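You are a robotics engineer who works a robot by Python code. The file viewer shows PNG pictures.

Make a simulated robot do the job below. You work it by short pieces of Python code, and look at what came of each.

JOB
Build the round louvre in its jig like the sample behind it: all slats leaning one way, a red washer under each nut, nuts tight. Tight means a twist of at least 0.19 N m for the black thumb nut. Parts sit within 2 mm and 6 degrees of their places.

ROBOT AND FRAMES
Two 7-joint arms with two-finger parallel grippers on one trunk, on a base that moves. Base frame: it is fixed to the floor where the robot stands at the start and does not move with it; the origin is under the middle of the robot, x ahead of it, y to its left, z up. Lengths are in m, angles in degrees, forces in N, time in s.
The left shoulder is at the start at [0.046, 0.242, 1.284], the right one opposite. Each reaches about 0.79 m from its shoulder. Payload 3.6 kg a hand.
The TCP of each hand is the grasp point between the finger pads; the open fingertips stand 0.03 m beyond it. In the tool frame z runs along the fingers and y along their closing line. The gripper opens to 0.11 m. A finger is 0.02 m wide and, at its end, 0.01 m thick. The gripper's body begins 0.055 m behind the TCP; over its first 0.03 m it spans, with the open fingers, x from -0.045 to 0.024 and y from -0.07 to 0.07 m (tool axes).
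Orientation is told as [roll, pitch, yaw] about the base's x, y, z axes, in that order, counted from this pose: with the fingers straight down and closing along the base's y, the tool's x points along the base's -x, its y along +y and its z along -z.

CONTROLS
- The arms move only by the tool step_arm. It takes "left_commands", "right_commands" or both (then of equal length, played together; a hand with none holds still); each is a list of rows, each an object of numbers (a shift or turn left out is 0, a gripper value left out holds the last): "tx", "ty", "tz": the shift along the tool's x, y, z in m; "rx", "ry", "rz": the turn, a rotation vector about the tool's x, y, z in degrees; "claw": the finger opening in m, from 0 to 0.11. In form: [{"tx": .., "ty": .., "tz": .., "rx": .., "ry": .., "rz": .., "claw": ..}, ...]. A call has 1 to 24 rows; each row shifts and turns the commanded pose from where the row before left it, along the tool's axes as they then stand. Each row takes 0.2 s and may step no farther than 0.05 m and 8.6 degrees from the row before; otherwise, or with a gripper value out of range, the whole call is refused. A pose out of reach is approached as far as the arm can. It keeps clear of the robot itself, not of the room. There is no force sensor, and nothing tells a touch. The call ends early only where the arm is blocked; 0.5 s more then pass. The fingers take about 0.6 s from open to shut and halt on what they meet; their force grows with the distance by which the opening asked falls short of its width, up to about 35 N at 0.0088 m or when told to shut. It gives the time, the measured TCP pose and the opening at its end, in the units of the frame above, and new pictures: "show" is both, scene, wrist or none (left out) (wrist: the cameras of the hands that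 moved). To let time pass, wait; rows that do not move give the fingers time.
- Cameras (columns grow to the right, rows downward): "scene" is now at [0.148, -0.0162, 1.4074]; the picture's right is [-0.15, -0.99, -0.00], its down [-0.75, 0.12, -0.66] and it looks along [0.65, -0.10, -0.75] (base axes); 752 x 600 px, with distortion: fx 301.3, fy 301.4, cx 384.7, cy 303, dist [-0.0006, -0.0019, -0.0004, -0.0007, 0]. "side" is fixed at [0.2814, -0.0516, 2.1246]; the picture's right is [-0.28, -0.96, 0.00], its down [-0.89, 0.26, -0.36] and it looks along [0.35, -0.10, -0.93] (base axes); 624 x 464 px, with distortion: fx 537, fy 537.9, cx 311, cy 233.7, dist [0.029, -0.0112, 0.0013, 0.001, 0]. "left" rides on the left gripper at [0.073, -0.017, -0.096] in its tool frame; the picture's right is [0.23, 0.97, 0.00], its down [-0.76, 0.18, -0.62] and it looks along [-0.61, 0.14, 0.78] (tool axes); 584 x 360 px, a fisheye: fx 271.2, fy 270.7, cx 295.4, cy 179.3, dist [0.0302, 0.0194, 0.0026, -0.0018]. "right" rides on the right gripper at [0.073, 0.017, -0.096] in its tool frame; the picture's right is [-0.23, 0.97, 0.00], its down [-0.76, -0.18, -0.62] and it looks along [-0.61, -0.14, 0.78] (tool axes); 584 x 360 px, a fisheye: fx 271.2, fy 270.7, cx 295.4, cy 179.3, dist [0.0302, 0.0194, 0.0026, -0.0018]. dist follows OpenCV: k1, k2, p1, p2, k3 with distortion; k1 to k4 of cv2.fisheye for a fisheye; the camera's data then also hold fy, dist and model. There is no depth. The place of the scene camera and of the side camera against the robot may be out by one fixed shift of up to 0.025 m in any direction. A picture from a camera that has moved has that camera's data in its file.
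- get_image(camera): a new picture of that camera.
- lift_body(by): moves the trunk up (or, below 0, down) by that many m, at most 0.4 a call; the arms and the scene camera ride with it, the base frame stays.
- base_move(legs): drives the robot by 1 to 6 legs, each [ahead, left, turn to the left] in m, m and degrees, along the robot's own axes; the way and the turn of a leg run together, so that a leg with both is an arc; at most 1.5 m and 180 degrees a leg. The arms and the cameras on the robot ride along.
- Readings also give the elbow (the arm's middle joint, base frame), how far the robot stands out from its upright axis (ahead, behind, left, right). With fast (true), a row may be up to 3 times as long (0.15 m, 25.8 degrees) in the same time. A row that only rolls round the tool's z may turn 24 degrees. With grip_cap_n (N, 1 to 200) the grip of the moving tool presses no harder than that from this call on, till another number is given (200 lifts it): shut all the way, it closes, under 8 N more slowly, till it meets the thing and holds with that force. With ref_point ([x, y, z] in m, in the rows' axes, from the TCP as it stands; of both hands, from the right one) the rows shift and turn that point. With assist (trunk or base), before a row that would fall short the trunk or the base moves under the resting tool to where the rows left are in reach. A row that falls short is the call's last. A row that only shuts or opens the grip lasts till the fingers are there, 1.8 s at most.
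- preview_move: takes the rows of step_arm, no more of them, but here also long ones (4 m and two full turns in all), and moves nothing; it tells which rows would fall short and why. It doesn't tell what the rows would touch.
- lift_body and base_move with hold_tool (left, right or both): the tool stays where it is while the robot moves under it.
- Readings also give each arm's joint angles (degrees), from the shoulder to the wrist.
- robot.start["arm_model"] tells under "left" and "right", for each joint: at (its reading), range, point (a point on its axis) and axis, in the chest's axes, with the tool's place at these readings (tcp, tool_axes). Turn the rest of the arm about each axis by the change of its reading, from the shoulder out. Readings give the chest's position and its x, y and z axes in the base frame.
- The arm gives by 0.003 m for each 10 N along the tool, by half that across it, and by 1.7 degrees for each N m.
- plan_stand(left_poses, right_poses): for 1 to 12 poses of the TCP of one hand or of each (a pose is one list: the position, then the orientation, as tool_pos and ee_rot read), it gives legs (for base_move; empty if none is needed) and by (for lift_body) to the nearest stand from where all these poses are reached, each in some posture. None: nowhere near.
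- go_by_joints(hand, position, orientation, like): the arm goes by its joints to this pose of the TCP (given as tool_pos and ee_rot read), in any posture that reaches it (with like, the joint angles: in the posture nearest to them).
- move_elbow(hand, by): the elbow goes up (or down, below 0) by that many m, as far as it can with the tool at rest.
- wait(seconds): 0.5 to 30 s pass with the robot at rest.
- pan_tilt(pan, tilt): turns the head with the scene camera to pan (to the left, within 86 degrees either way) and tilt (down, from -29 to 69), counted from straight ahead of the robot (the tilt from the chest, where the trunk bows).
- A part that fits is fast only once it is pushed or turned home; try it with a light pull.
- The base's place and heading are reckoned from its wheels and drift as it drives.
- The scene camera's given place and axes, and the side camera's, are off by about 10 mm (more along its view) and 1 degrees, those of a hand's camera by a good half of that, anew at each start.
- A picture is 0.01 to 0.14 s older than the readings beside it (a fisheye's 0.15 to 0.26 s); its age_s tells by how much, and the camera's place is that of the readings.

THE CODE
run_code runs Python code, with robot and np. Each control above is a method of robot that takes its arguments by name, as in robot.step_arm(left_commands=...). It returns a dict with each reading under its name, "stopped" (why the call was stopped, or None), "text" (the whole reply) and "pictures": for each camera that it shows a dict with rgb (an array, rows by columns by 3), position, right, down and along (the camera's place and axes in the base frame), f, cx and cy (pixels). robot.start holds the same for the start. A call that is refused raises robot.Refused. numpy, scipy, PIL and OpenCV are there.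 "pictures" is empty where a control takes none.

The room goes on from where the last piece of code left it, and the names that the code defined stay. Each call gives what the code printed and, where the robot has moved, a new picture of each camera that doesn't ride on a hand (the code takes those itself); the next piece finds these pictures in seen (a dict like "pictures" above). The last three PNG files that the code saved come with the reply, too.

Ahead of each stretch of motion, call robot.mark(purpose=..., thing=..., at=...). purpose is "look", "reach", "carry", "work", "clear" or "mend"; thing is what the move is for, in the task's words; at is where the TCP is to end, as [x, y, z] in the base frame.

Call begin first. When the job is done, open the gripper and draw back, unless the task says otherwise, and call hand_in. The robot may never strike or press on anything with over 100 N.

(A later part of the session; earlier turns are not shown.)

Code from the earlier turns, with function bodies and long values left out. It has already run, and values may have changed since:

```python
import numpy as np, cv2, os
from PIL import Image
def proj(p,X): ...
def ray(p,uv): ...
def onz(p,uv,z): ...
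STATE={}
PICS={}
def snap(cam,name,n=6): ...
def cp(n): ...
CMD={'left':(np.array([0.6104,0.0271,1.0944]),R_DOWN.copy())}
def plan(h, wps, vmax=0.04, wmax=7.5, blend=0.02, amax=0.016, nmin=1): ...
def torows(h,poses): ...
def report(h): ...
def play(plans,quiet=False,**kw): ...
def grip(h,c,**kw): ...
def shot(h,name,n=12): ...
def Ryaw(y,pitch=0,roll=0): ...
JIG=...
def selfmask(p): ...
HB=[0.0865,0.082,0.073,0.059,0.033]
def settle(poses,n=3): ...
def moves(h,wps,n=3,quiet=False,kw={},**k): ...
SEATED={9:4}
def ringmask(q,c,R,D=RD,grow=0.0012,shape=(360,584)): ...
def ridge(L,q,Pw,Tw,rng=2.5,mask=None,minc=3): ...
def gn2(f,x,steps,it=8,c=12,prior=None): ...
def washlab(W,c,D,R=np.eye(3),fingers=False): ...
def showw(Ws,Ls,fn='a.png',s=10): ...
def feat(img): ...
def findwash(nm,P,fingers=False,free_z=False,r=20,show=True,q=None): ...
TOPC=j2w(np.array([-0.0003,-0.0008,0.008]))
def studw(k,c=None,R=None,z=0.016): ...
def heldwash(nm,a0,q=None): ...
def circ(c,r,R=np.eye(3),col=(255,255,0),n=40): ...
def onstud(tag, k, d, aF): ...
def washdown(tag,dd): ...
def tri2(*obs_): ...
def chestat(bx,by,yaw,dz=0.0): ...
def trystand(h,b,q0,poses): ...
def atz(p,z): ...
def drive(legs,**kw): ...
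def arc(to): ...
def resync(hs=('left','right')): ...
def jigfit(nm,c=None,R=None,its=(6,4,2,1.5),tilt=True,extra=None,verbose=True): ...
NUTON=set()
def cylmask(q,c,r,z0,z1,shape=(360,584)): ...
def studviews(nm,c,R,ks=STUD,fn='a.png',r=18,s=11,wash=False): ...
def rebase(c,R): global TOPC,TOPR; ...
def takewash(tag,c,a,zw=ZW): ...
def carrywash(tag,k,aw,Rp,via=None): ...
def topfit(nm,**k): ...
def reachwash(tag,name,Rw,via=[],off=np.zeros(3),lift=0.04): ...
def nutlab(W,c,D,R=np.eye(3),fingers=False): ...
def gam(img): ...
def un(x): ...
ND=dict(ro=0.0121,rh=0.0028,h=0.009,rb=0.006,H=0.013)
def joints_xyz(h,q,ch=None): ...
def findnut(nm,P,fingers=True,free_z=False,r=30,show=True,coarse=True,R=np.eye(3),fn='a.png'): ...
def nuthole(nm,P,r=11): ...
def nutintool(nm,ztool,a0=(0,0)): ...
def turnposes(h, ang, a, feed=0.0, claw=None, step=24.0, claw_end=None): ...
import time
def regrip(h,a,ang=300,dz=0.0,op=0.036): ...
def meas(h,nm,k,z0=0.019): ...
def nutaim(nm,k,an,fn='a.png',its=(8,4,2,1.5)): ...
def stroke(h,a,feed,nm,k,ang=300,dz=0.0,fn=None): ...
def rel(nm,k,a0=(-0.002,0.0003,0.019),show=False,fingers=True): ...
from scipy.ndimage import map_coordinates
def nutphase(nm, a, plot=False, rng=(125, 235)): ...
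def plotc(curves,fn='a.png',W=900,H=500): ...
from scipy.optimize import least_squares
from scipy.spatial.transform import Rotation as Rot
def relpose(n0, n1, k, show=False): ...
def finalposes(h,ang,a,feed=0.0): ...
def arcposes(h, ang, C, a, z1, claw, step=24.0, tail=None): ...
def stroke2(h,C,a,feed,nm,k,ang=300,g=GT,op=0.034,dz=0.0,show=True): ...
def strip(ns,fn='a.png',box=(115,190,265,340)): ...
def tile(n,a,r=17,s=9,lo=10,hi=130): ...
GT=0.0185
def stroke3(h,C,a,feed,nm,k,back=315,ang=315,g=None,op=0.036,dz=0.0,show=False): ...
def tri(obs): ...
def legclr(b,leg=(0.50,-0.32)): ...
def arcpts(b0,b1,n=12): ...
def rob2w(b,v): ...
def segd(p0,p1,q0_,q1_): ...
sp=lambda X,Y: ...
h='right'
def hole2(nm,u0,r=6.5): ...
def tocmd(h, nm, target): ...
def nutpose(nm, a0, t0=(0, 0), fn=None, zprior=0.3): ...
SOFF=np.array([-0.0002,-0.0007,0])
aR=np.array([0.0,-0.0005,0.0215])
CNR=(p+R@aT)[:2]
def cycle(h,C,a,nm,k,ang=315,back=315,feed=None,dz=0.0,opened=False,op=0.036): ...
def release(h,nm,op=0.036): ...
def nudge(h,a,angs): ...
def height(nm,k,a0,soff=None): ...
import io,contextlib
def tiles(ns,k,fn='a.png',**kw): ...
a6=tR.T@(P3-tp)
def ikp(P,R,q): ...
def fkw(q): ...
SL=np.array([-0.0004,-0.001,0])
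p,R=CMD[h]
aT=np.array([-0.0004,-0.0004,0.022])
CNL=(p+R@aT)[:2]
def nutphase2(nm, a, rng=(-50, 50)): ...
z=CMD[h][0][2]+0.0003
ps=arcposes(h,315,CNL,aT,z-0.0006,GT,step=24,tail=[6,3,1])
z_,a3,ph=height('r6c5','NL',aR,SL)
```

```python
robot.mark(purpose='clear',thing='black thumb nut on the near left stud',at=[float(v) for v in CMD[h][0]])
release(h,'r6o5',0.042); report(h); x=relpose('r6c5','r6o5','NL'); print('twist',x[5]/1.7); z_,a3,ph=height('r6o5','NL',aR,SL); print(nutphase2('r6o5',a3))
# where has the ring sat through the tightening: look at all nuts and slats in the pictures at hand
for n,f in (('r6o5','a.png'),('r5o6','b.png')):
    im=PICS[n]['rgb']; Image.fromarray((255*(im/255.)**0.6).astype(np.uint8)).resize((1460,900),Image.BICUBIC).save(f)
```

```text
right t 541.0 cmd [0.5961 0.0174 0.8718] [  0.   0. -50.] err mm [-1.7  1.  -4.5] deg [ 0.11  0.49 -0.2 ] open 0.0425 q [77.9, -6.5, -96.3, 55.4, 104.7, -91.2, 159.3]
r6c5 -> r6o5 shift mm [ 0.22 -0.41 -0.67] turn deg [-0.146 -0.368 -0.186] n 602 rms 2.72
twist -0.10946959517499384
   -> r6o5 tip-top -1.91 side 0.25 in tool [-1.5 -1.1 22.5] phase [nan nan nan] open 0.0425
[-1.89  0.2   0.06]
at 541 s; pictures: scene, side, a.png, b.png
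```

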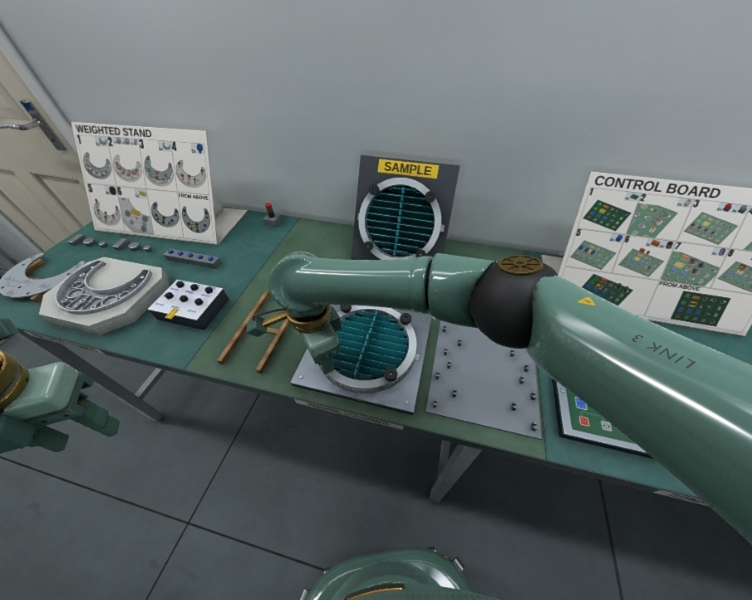

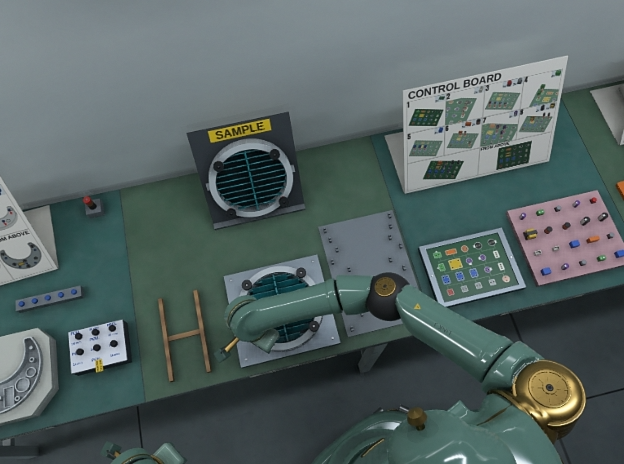

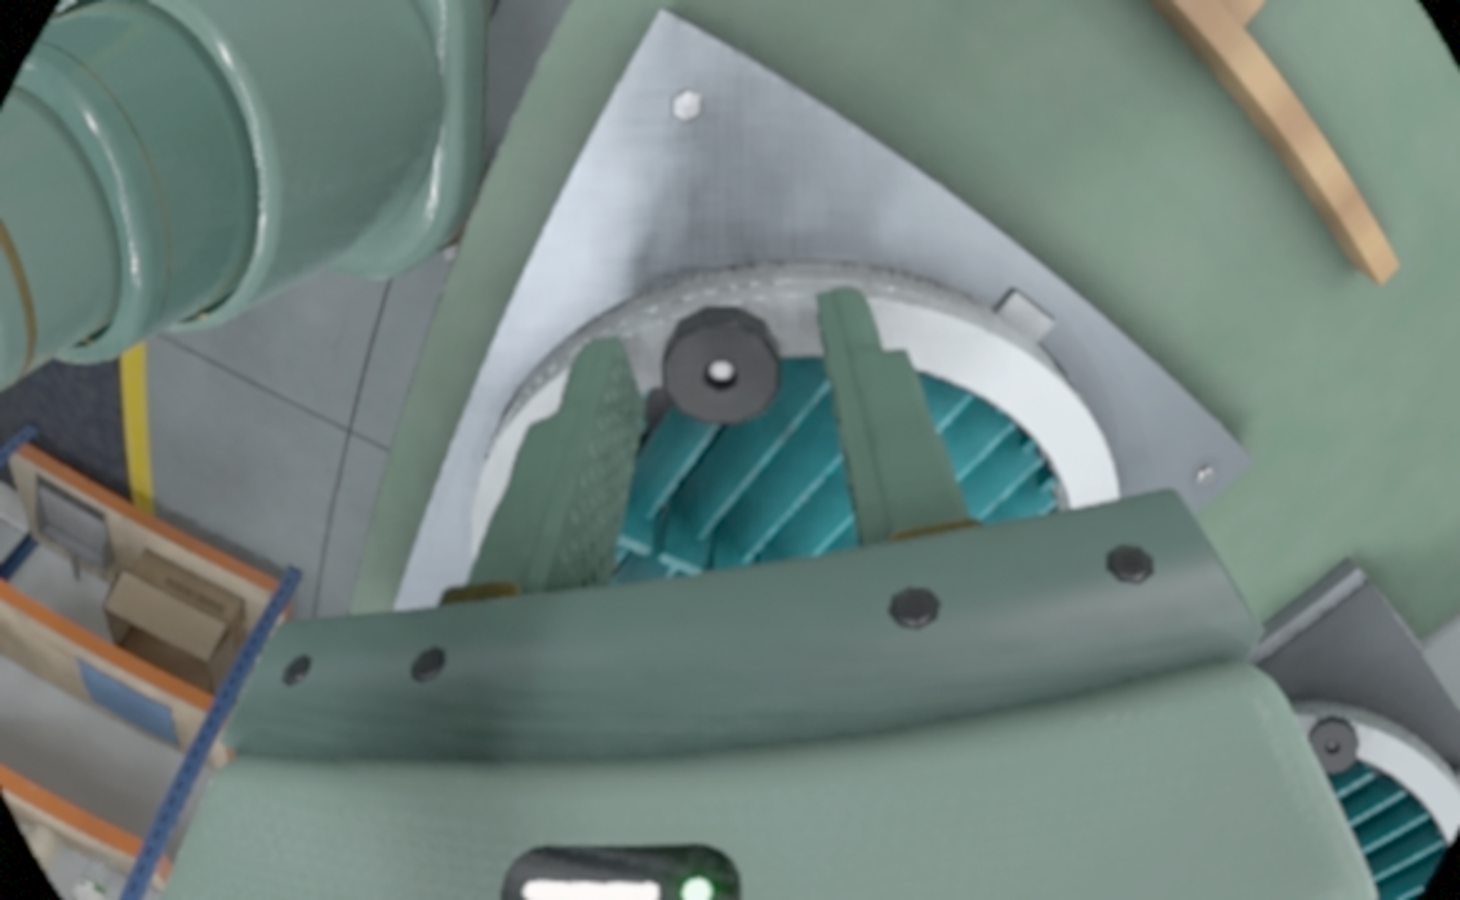

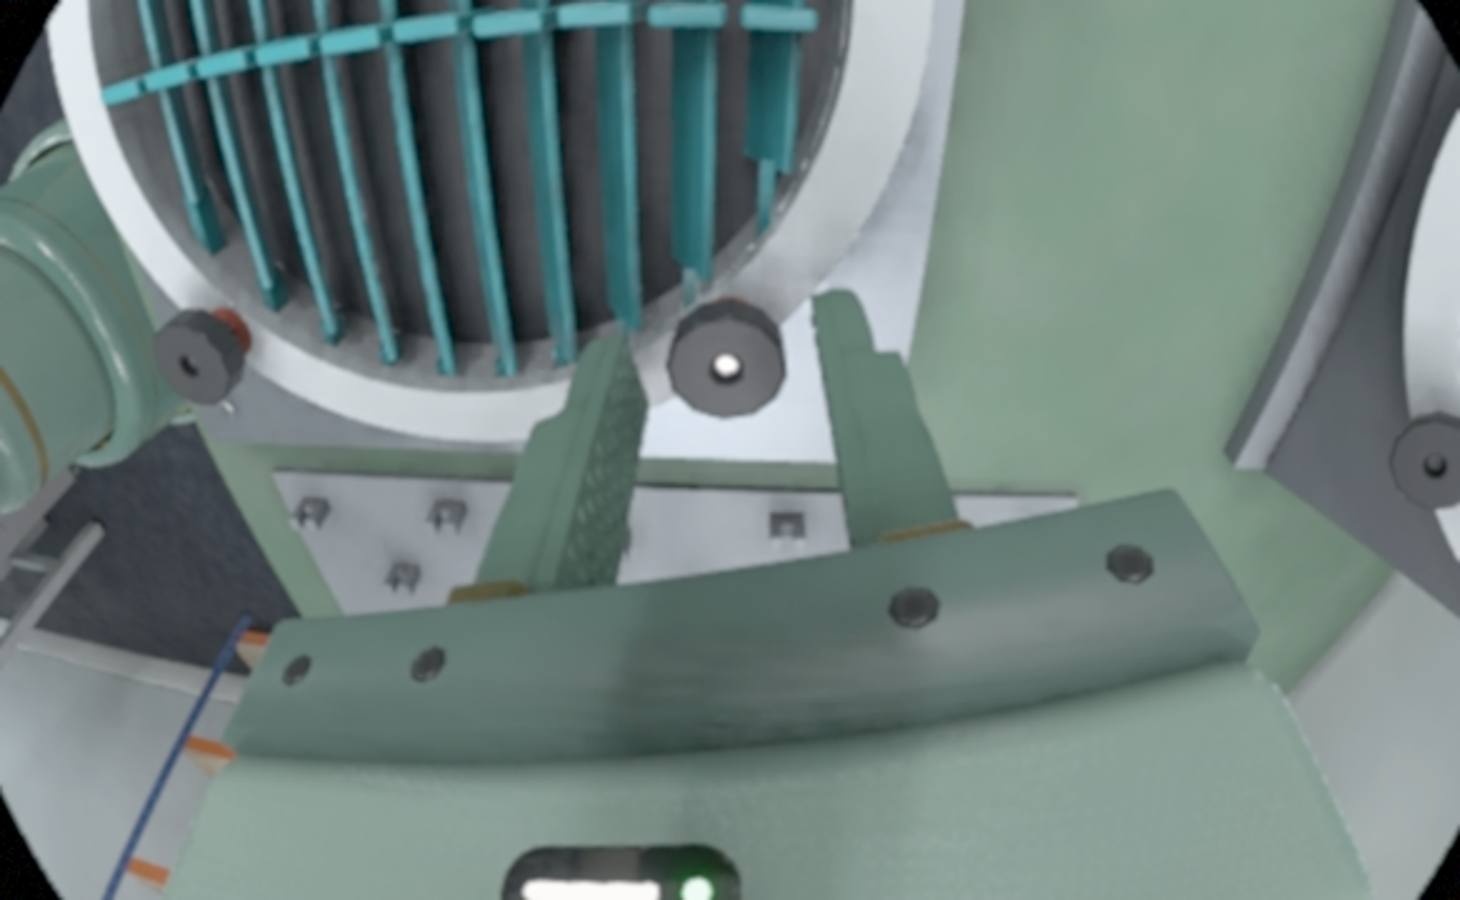

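```python
def relpose2(n0,n1,k,body=None,fn=None):
    q=cp(n0); tp,tR=q['T']
    A=cv2.cvtColor(PICS[n0]['rgb'],cv2.COLOR_RGB2GRAY); B=cv2.cvtColor(PICS[n1]['rgb'],cv2.COLOR_RGB2GRAY)
    A=(255*(A/255.)**0.6).astype(np.float32); B=(255*(B/255.)**0.6).astype(np.float32); B*=np.median(A)/np.median(B)
    m=selfmask(PICS[n0])|selfmask(PICS[n1]); m=cv2.dilate(m.astype(np.uint8),np.ones((9,9),np.uint8))>0
    m[120:180,255:325]=True
    if body is not None: m[body]=True
    yy,xx=np.mgrid[4:356,4:580]; U=np.c_[xx.ravel(),yy.ravel()].astype(float)
    As=cv2.GaussianBlur(A,(0,0),0.8); Bs=cv2.GaussianBlur(B,(0,0),0.8)
    g=np.hypot(cv2.Sobel(As,cv2.CV_32F,1,0)/8,cv2.Sobel(As,cv2.CV_32F,0,1)/8)[4:356,4:580].ravel()
    U=U[(g>2.5)&~m[4:356,4:580].ravel()]
    D_=np.asarray(ray(q,U)).reshape(-1,3); D_/=np.linalg.norm(D_,axis=1)[:,None]; o=q['position']
    def at(z): t=(z-o[2])/np.minimum(D_[:,2],-1e-3); return o+D_*np.minimum(t,2.0)[:,None]
    P=at(0.0); Pt=at(0.803); ont=(Pt[:,0]>0.52+0.085*Pt[:,1])&(Pt[:,0]<0.88)&(D_[:,2]<-0.2); P[ont]=Pt[ont]
    Pr=at(0.826); onr=np.hypot(*(Pr-TOPC)[:,:2].T)<0.108; P[onr]=Pr[onr]
    ok=ont|onr|(Pt[:,0]<0.5); U=U[ok]; P=P[ok]
    I0=map_coordinates(As,[U[:,1],U[:,0]],order=1); c0=tp+tR@np.array([0,0,0.02])
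    def f(x):
        Rm=Rot.from_rotvec(tR@np.radians(x[3:6])).as_matrix(); u=proj(q,(P-c0-tR@(x[:3]*1e-3))@Rm+c0)
        return map_coordinates(Bs,[u[:,1],u[:,0]],order=1,mode='nearest')*(1+x[6]*0.01)-I0
    s=least_squares(f,np.zeros(7),loss='soft_l1',f_scale=2,x_scale=[1,1,1,.3,.3,.3,1],jac='3-point')
    print(n0,'->',n1,'shift mm',np.round(s.x[:3],2),'turn deg',np.round(s.x[3:6],3),'n',len(U),'rms',round(float(np.sqrt(np.mean(f(s.x)**2))),2),'twist N m',round(s.x[5]/1.7,2))
    return s.x
relpose2('r6c5','r6o5','NL',body=np.s_[:150,:200]); relpose2('r4c7','r4o7','NR',body=np.s_[125:,370:]); relpose2('r5c6','r5o6','FR',body=np.s_[40:210,:85]); relpose2('r4c6','r4o6','NR',body=np.s_[:50,:230]);
```

```text
r6c5 -> r6o5 shift mm [ 0.11  0.65 -0.71] turn deg [-0.005  0.018  0.437] n 15920 rms 4.14 twist N m 0.26
r4c7 -> r4o7 shift mm [1.41 2.05 0.07] turn deg [-0.007  0.034  0.269] n 40478 rms 3.6 twist N m 0.16
r5c6 -> r5o6 shift mm [-1.5  -0.75  0.68] turn deg [-0.016 -0.479  0.652] n 30556 rms 3.7 twist N m 0.38
r4c6 -> r4o6 shift mm [ 1.38 -1.26  0.21] turn deg [0.014 0.047 0.074] n 38142 rms 4.65 twist N m 0.04
at 541 s; pictures: none, as the robot has not moved
```

```python
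NUTON.add('NL')
p,R=CMD[h]; Rn=Ryaw(-14.5); Pn=np.r_[CNR+[0.0005,0],0.8705]-Rn@np.array([aT[0],aT[1],0])
robot.mark(purpose='reach',thing='black thumb nut on the near right stud',at=[float(v) for v in Pn])
ps=plan(h,[(atz(p,0.903),Ryaw(-42),0.042,0.02),(atz(Pn,0.903),Rn,0.04),(atz(Pn,0.888),Rn,0.038,0.015)],blend=0.015)
print(robot.preview_move(right_commands=torows(h,ps[:24]))['text'][:200])
play({h:settle(ps,3)})
shot(h,'r7a'); z_,a3,ph=height('r7a','NR',np.array([0,0,0.039]),SOFF); print(nutphase2('r7a',a3),STATE["right joints allow a turn about the tool's z of"])
im=PICS['r7a']['rgb']; Image.fromarray((255*(im/255.)**0.6).astype(np.uint8)).resize((1460,900),Image.BICUBIC).save('a.png')
```

```text
every row is in reach
right t 543.3 cmd [ 0.5818 -0.1201  0.888 ] [  0.    0.  -14.5] err mm [-2.3  0.6 -4.4] deg [0.07 0.29 0.2 ] open 0.0381 q [78.6, 22.1, -96.3, 95.7, 100.9, -94.5, 137.0]
   -> r7a tip-top -1.31 side 0.56 in tool [-3.   0.9 38.4] phase [-6.58  0.26  0.57] open 0.0381
[6.04 0.3  0.22] [40.0, -310.0]
at 543 s; pictures: scene, side, a.png
```

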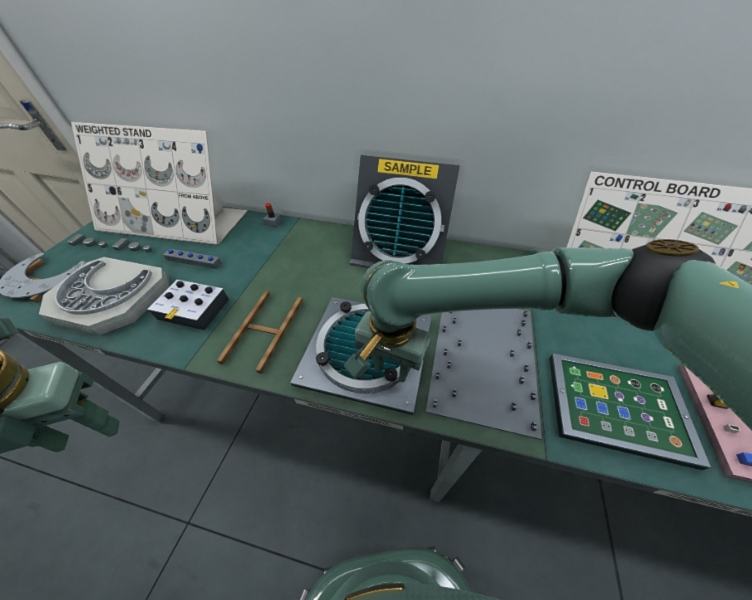

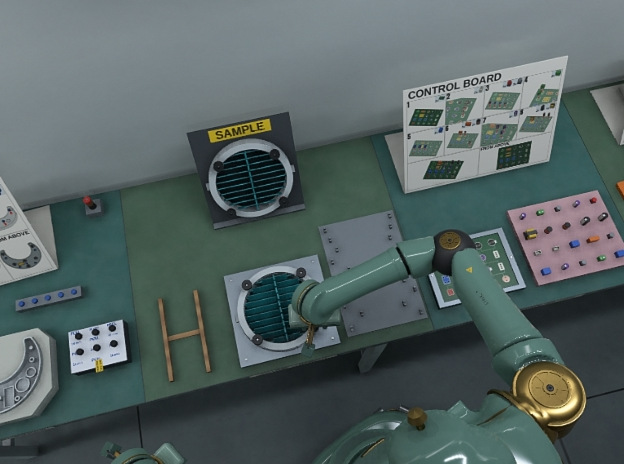

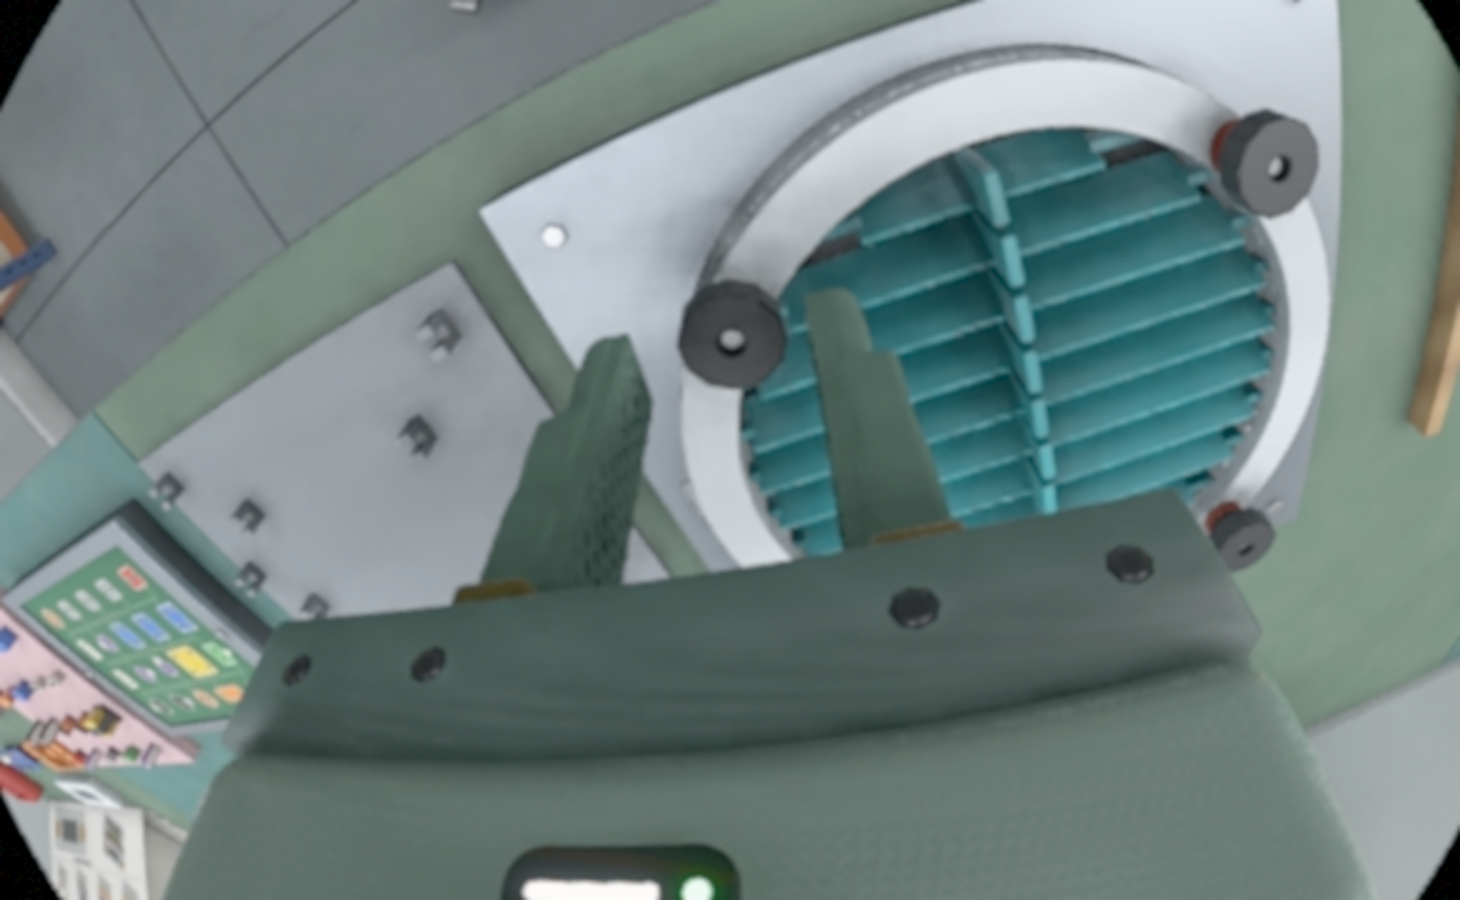

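```python
p,R=CMD[h]
moves(h,[(p+R@np.array([-0.0015,0.0014,0.0155]),R,0.034,0.008)],n=1,quiet=True)
robot.mark(purpose='work',thing='black thumb nut on the near right stud',at=[float(v) for v in CMD[h][0]])
grip(h,GT); shot(h,'r7b'); z_,a3,ph=height('r7b','NR',aR,SOFF); print(nutphase2('r7b',a3))
nudge(h,a3,(2.5,4,5)); shot(h,'r7c'); z_,a3,ph=height('r7c','NR',aR,SOFF); print(nutphase2('r7c',a3))
tiles(['r7b','r7c'],'NR',r=30,s=6,hi=160)
```

```text
right t 545.5 cmd [ 0.5836 -0.1192  0.8725] [  0.    0.  -14.5] err mm [-1.9  1.8 -3.5] deg [ 0.08  0.29 -0.  ] open 0.025 q [76.7, 21.3, -96.5, 93.2, 99.0, -93.1, 135.2]
   -> r7b tip-top -0.76 side 0.32 in tool [-1.5 -0.5 23.1] phase [-13.94   0.09   0.36] open 0.025
[6.27 0.42 0.29]
right t 546.6 cmd [ 0.5837 -0.119   0.8725] [  0.    0.  -19.5] err mm [-1.8  1.5 -3.5] deg [0.1 0.6 0.3] open 0.0249 q [76.9, 21.4, -96.8, 93.3, 99.1, -92.8, 139.8]
   -> r7c tip-top -1.0 side 0.06 in tool [-0.8 -0.8 22.8] phase [9.72 0.23 0.46] open 0.0249
[8.3  0.33 0.29]
at 547 s; pictures: scene, side, a.png
```

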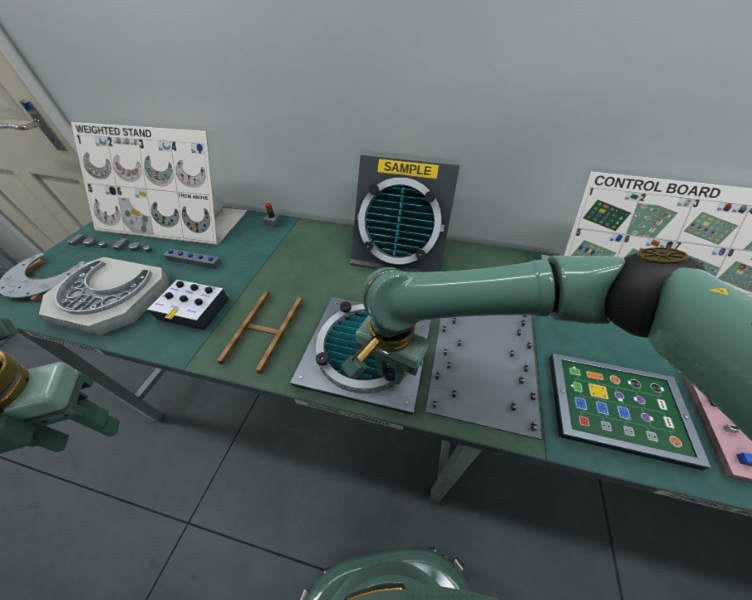

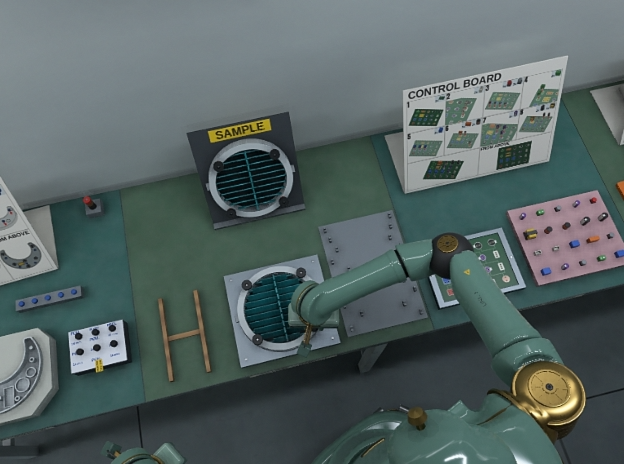

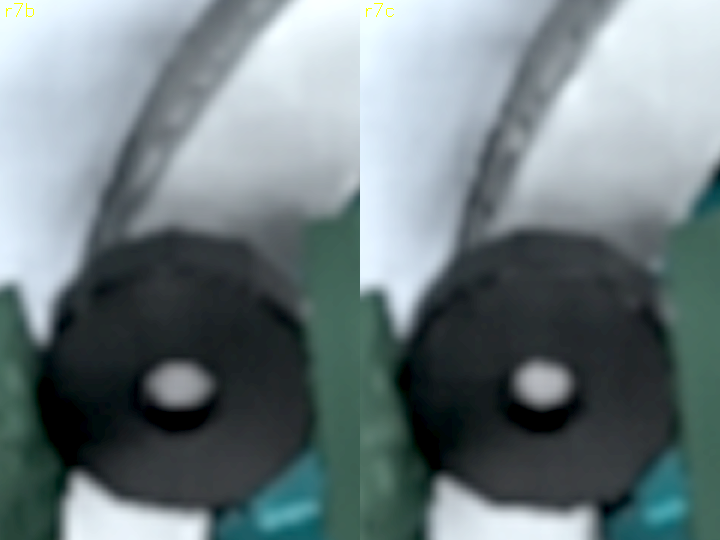

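```python
nudge(h,np.array([-0.0008,-0.0005,0]),(5,9,11.7,13.2)); shot(h,'r7d'); z_,a3,ph=height('r7d','NR',aR,SOFF); print(nutphase2('r7d',a3))
tiles(['r7b','r7c','r7d'],'NR',r=30,s=6,hi=160)
```

```text
right t 547.9 cmd [ 0.5839 -0.1189  0.8725] [  0.    0.  -32.7] err mm [-2.3  1.3 -3.3] deg [-0.15  0.33  0.5 ] open 0.0232 q [77.6, 21.3, -97.6, 93.4, 99.2, -92.2, 152.9]
   -> r7d tip-top -1.43 side 0.07 in tool [-1.2 -0.6 22.9] phase [-9.39  0.17  0.07] open 0.0232
[-8.95  0.12  0.05]
at 548 s; pictures: scene, side, a.png
```

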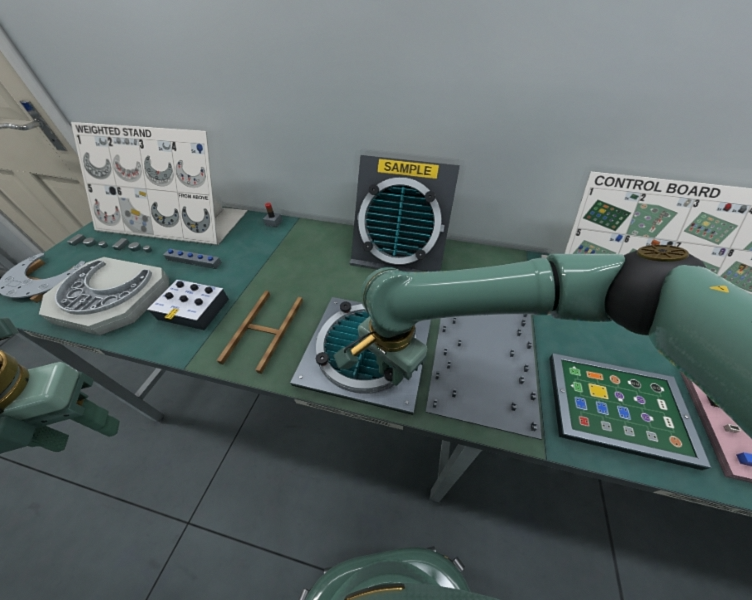

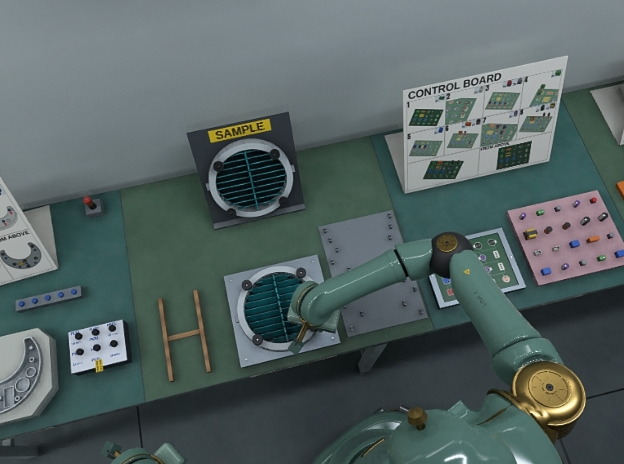

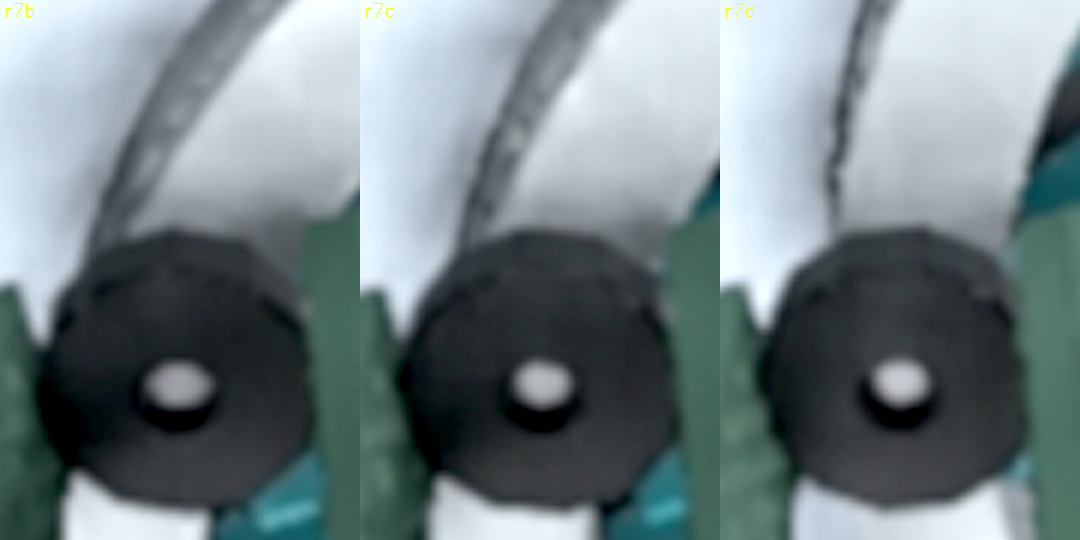

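```python
robot.mark(purpose='clear',thing='black thumb nut on the near right stud',at=[0.47,-0.36,0.99])
release(h,'r7e',0.045); report(h); relpose2('r7d','r7e','NR',body=np.s_[:50,:230]); relpose('r7d','r7e','NR'); z_,a3,ph=height('r7e','NR',aR,SOFF); print(nutphase2('r7e',a3))
```

```text
right t 548.8 cmd [ 0.5839 -0.1189  0.8725] [  0.    0.  -32.7] err mm [-2.1  2.  -2.3] deg [-0.09  0.41 -0.1 ] open 0.0456 q [77.7, 21.0, -97.6, 93.2, 99.4, -92.2, 153.5]
r7d -> r7e shift mm [ 0.58  1.51 -0.79] turn deg [-0.01   0.02   0.559] n 34602 rms 4.18 twist N m 0.33
r7d -> r7e shift mm [ 0.65  1.49 -0.8 ] turn deg [0.006 0.013 0.594] n 20796 rms 3.04
   -> r7e tip-top -1.56 side 0.1 in tool [-1.8 -2.1 23.4] phase [-9.14  0.16  0.08] open 0.0456
[-9.43  0.13  0.07]
at 549 s; pictures: scene, side
```

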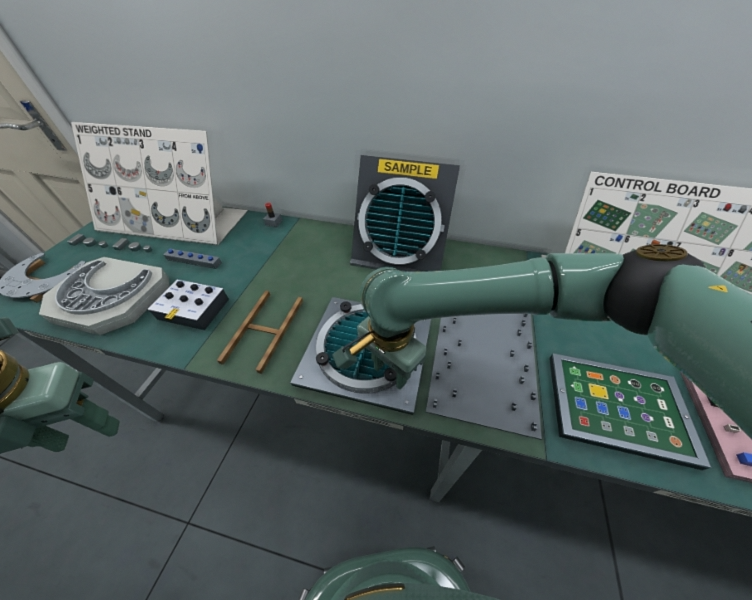

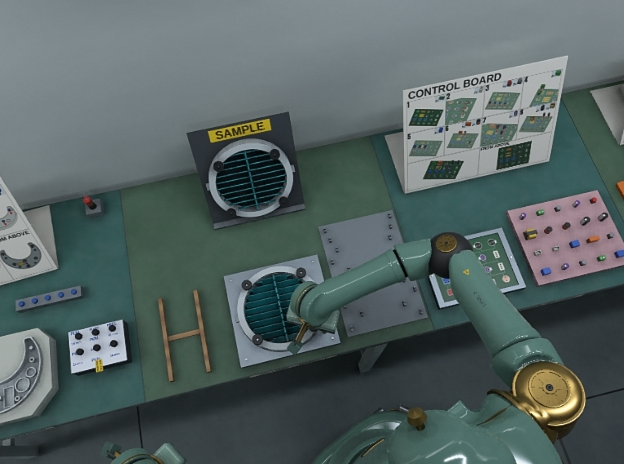

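```python
p,R=CMD[h]; Pe=np.array([0.55,-0.25,0.99])
robot.mark(purpose='clear',thing='round louvre',at=[float(v) for v in Pe])
ps=plan(h,[(atz(p,0.925),R,0.05,0.03),(Pe,Ryaw(5),0.08)],blend=0.03)
print(robot.preview_move(right_commands=torows(h,ps[:24]))['text'][:200])
play({h:settle(ps,3)})
shot(h,'fin_r'); snap('scene','fin_c',12); snap('side','fin_s',12)
im=PICS['fin_r']['rgb']; Image.fromarray((255*(im/255.)**0.6).astype(np.uint8)).resize((1460,900),Image.BICUBIC).save('a.png')
im=PICS['fin_c']['rgb'][145:425,270:480]; Image.fromarray((255*(im/255.)**0.6).astype(np.uint8)).resize((210*4,280*4),Image.BICUBIC).save('b.png')
im=PICS['fin_s']['rgb'][110:375,175:355]; Image.fromarray((255*(im/255.)**0.6).astype(np.uint8)).resize((180*4,265*4),Image.BICUBIC).save('c.png')
```

```text
every row is in reach
right t 551.7 cmd [ 0.55 -0.25  0.99] [0. 0. 5.] err mm [-1.   1.  -3.7] deg [ 0.34  0.73 -0.1 ] open 0.0795 q [89.1, 48.5, -93.5, 126.9, 113.7, -103.1, 123.9]
at 552 s; pictures: scene, side, a.png, b.png, c.png
```

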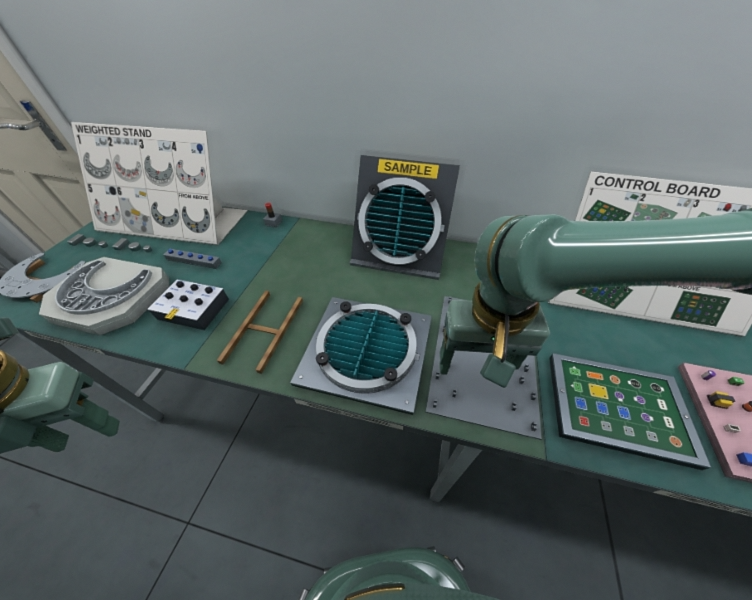

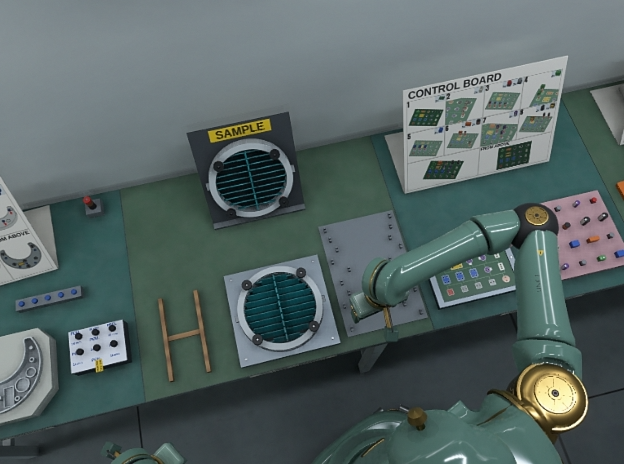

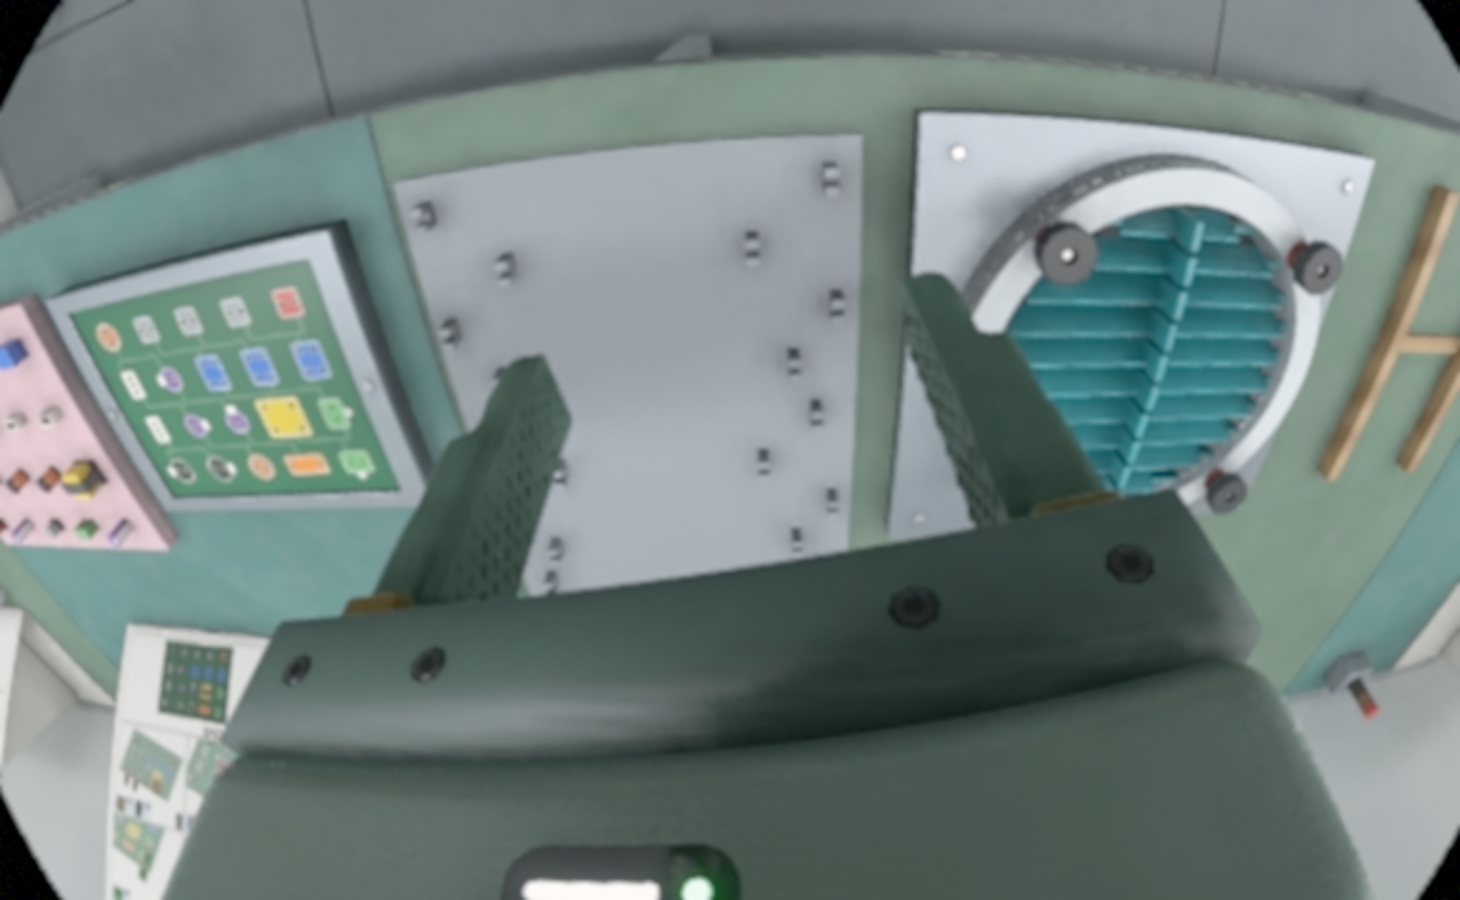

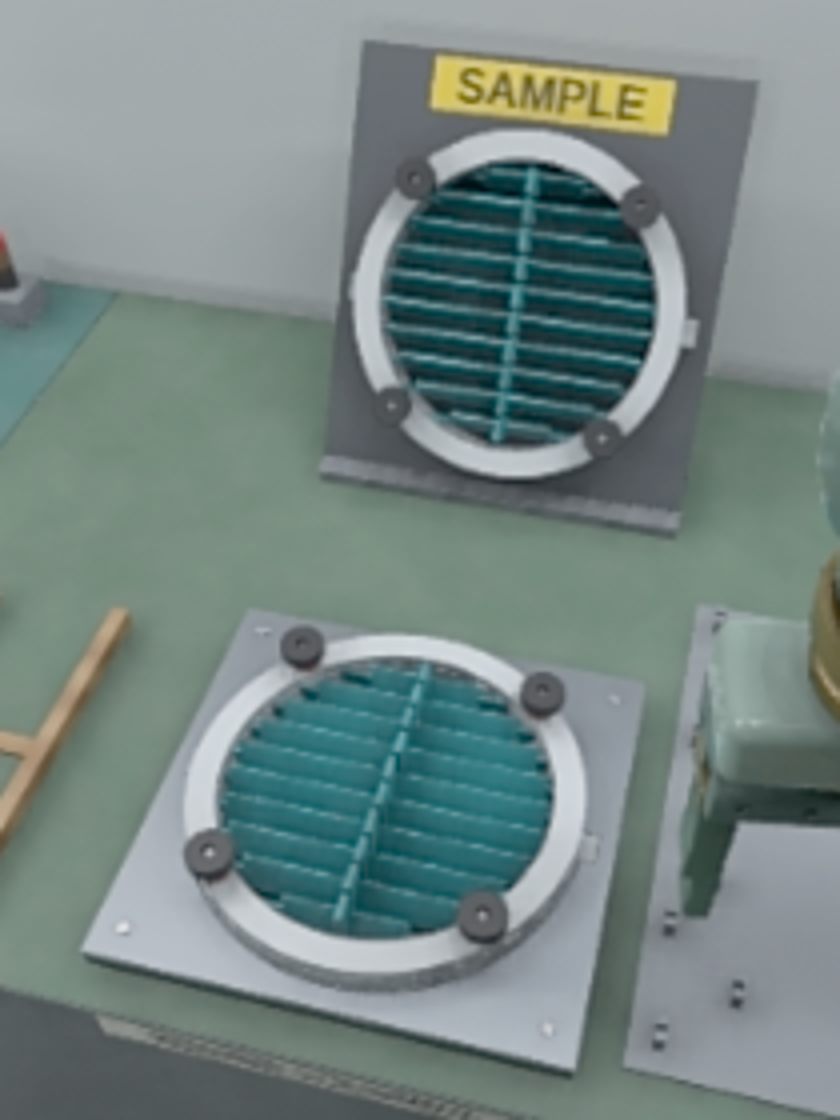

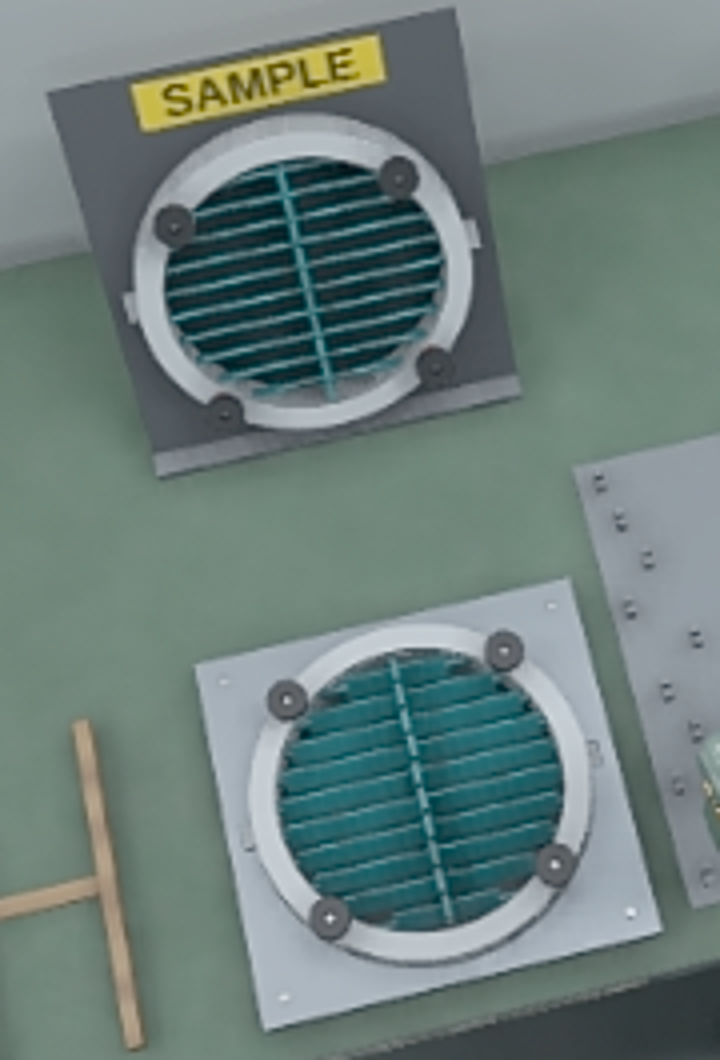

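```python
def slatoffs(nm):
    q=cp(nm)
    with contextlib.redirect_stdout(io.StringIO()): c,R=jigfit(nm,its=(8,4,2,1.5))
    a=PICS[nm]['rgb'].astype(float); m2=selfmask(PICS[nm])|ringmask(q,c,R); xs=(np.arange(10)-4.5)*JIG['pitch']; out=[]
    for i in range(10):
        Pb=np.array([[xs[i]+0.0044,sy*y,-0.0066] for sy in (-1,1) for y in np.linspace(0.012,max(0.016,HB[SEATED[i]]-0.005),8)])
        uo,n,ok=ridge(a[...,1],q,Pb@R.T+c,np.tile(R[:,1],(len(Pb),1)),4,m2,2)
        if ok.sum()<3: out.append(None); continue
        Pl=(np.asarray(onz(q,uo[ok],c[2]-0.0066)).reshape(-1,3)-c)@R; out.append(round(float(np.median(Pl[:,0]-Pb[ok,0]))*1000,1))
    print(nm,'ring z',round(c[2],4),'slat edge offsets mm',out)
for n in ('r5d','r5o6','r6d','r7a','r7e'): slatoffs(n)
A=PICS['S0']['rgb']; B=PICS['fin_s']['rgb']
Image.fromarray(np.vstack([A[30:420],B[30:420]])).resize((624*2,780*2),Image.BICUBIC).save('a.png')
print(STATE['left_opening'],STATE['right_opening'],STATE['left_tool_pos'],STATE['right_tool_pos'],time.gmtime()[3:5])
```

```text
r5d ring z 0.8298 slat edge offsets mm [-2.7, -2.7, -2.5, -2.3, -2.4, -1.6, -1.4, -1.2, -0.9, -0.7]
r5o6 ring z 0.8301 slat edge offsets mm [-2.5, -2.4, -2.3, -2.2, -2.1, -1.4, -1.2, -1.2, -0.9, -1.0]
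r6d ring z 0.8278 slat edge offsets mm [-1.1, None, -1.1, -0.8, -0.7, -0.5, -0.3, -0.2, -0.0, 0.1]
r7a ring z 0.8284 slat edge offsets mm [-0.1, -0.0, 0.2, 0.2, 0.3, 0.5, None, None, None, None]
r7e ring z 0.829 slat edge offsets mm [-0.1, -0.0, 0.2, 0.3, 0.4, 0.7, 0.8, 0.9, None, None]
0.0496 0.0795 [0.3732, 0.2588, 0.9765] [0.549, -0.249, 0.9863] (9, 41)
at 552 s; pictures: a.png
```

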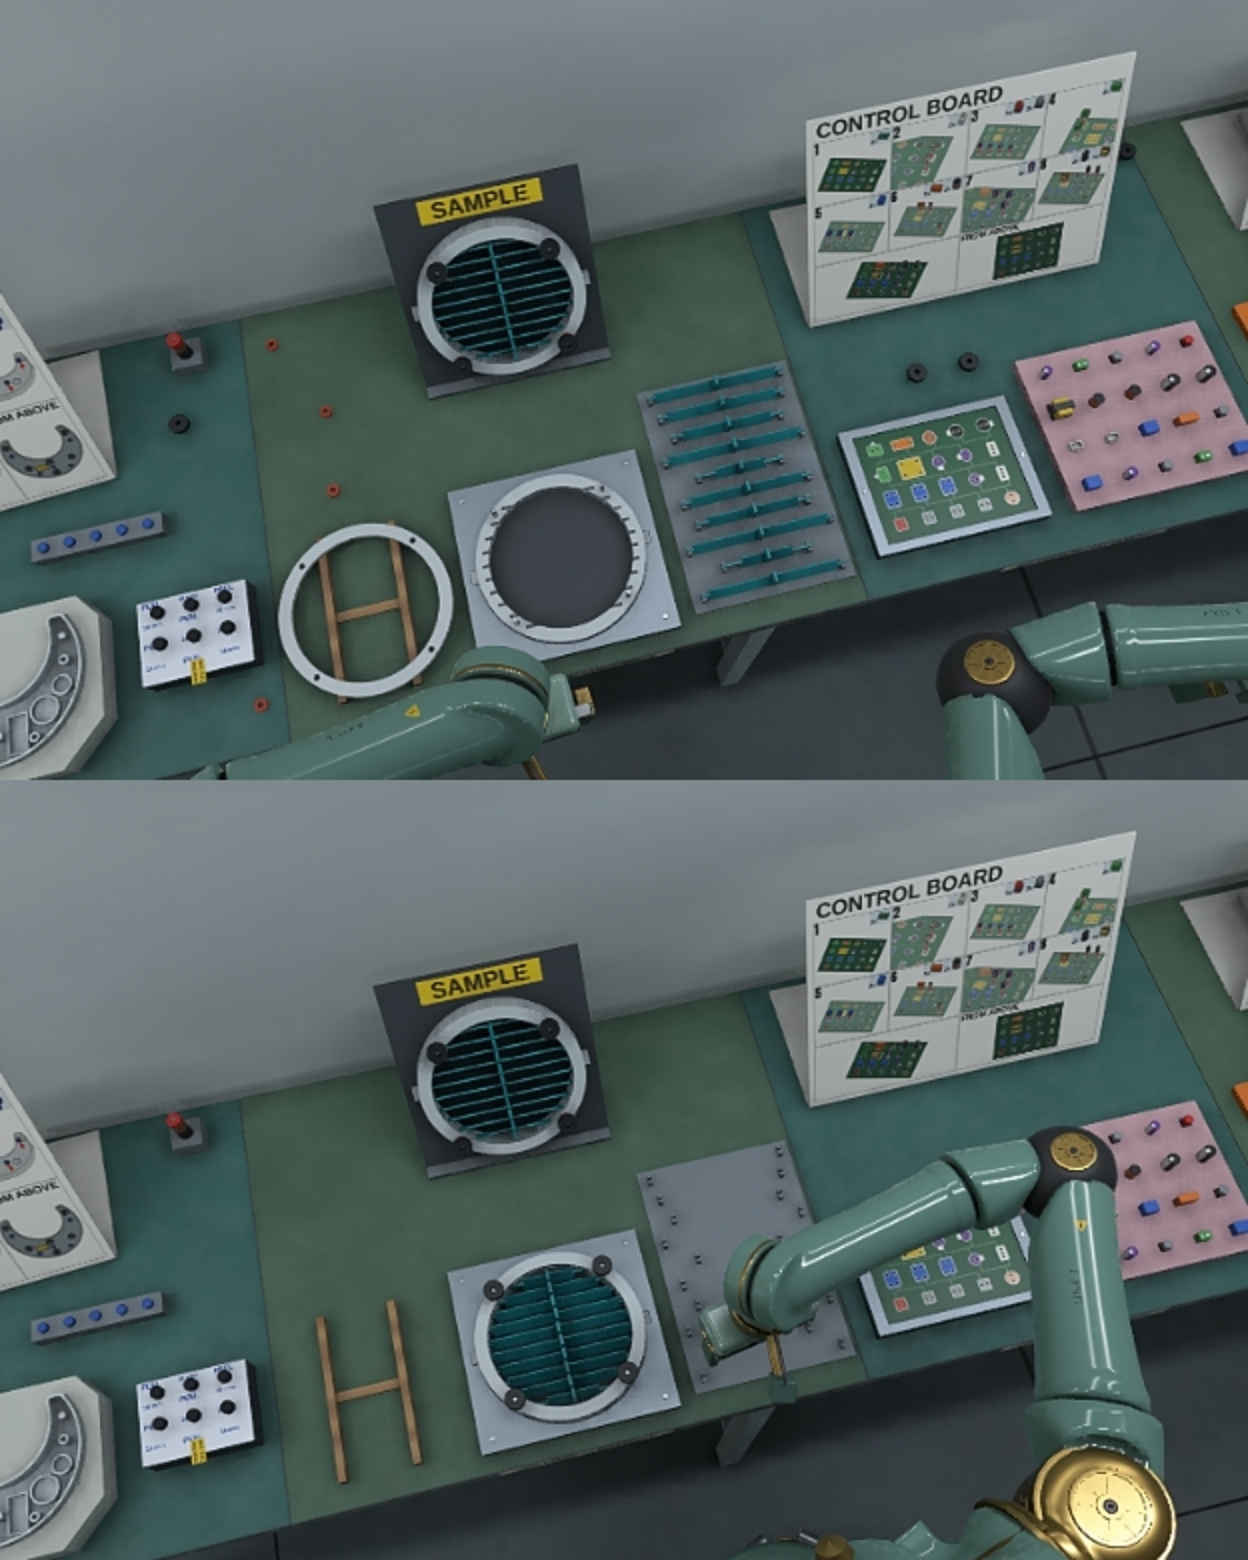

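Request:
hand_in()

```text
Handed in.
```

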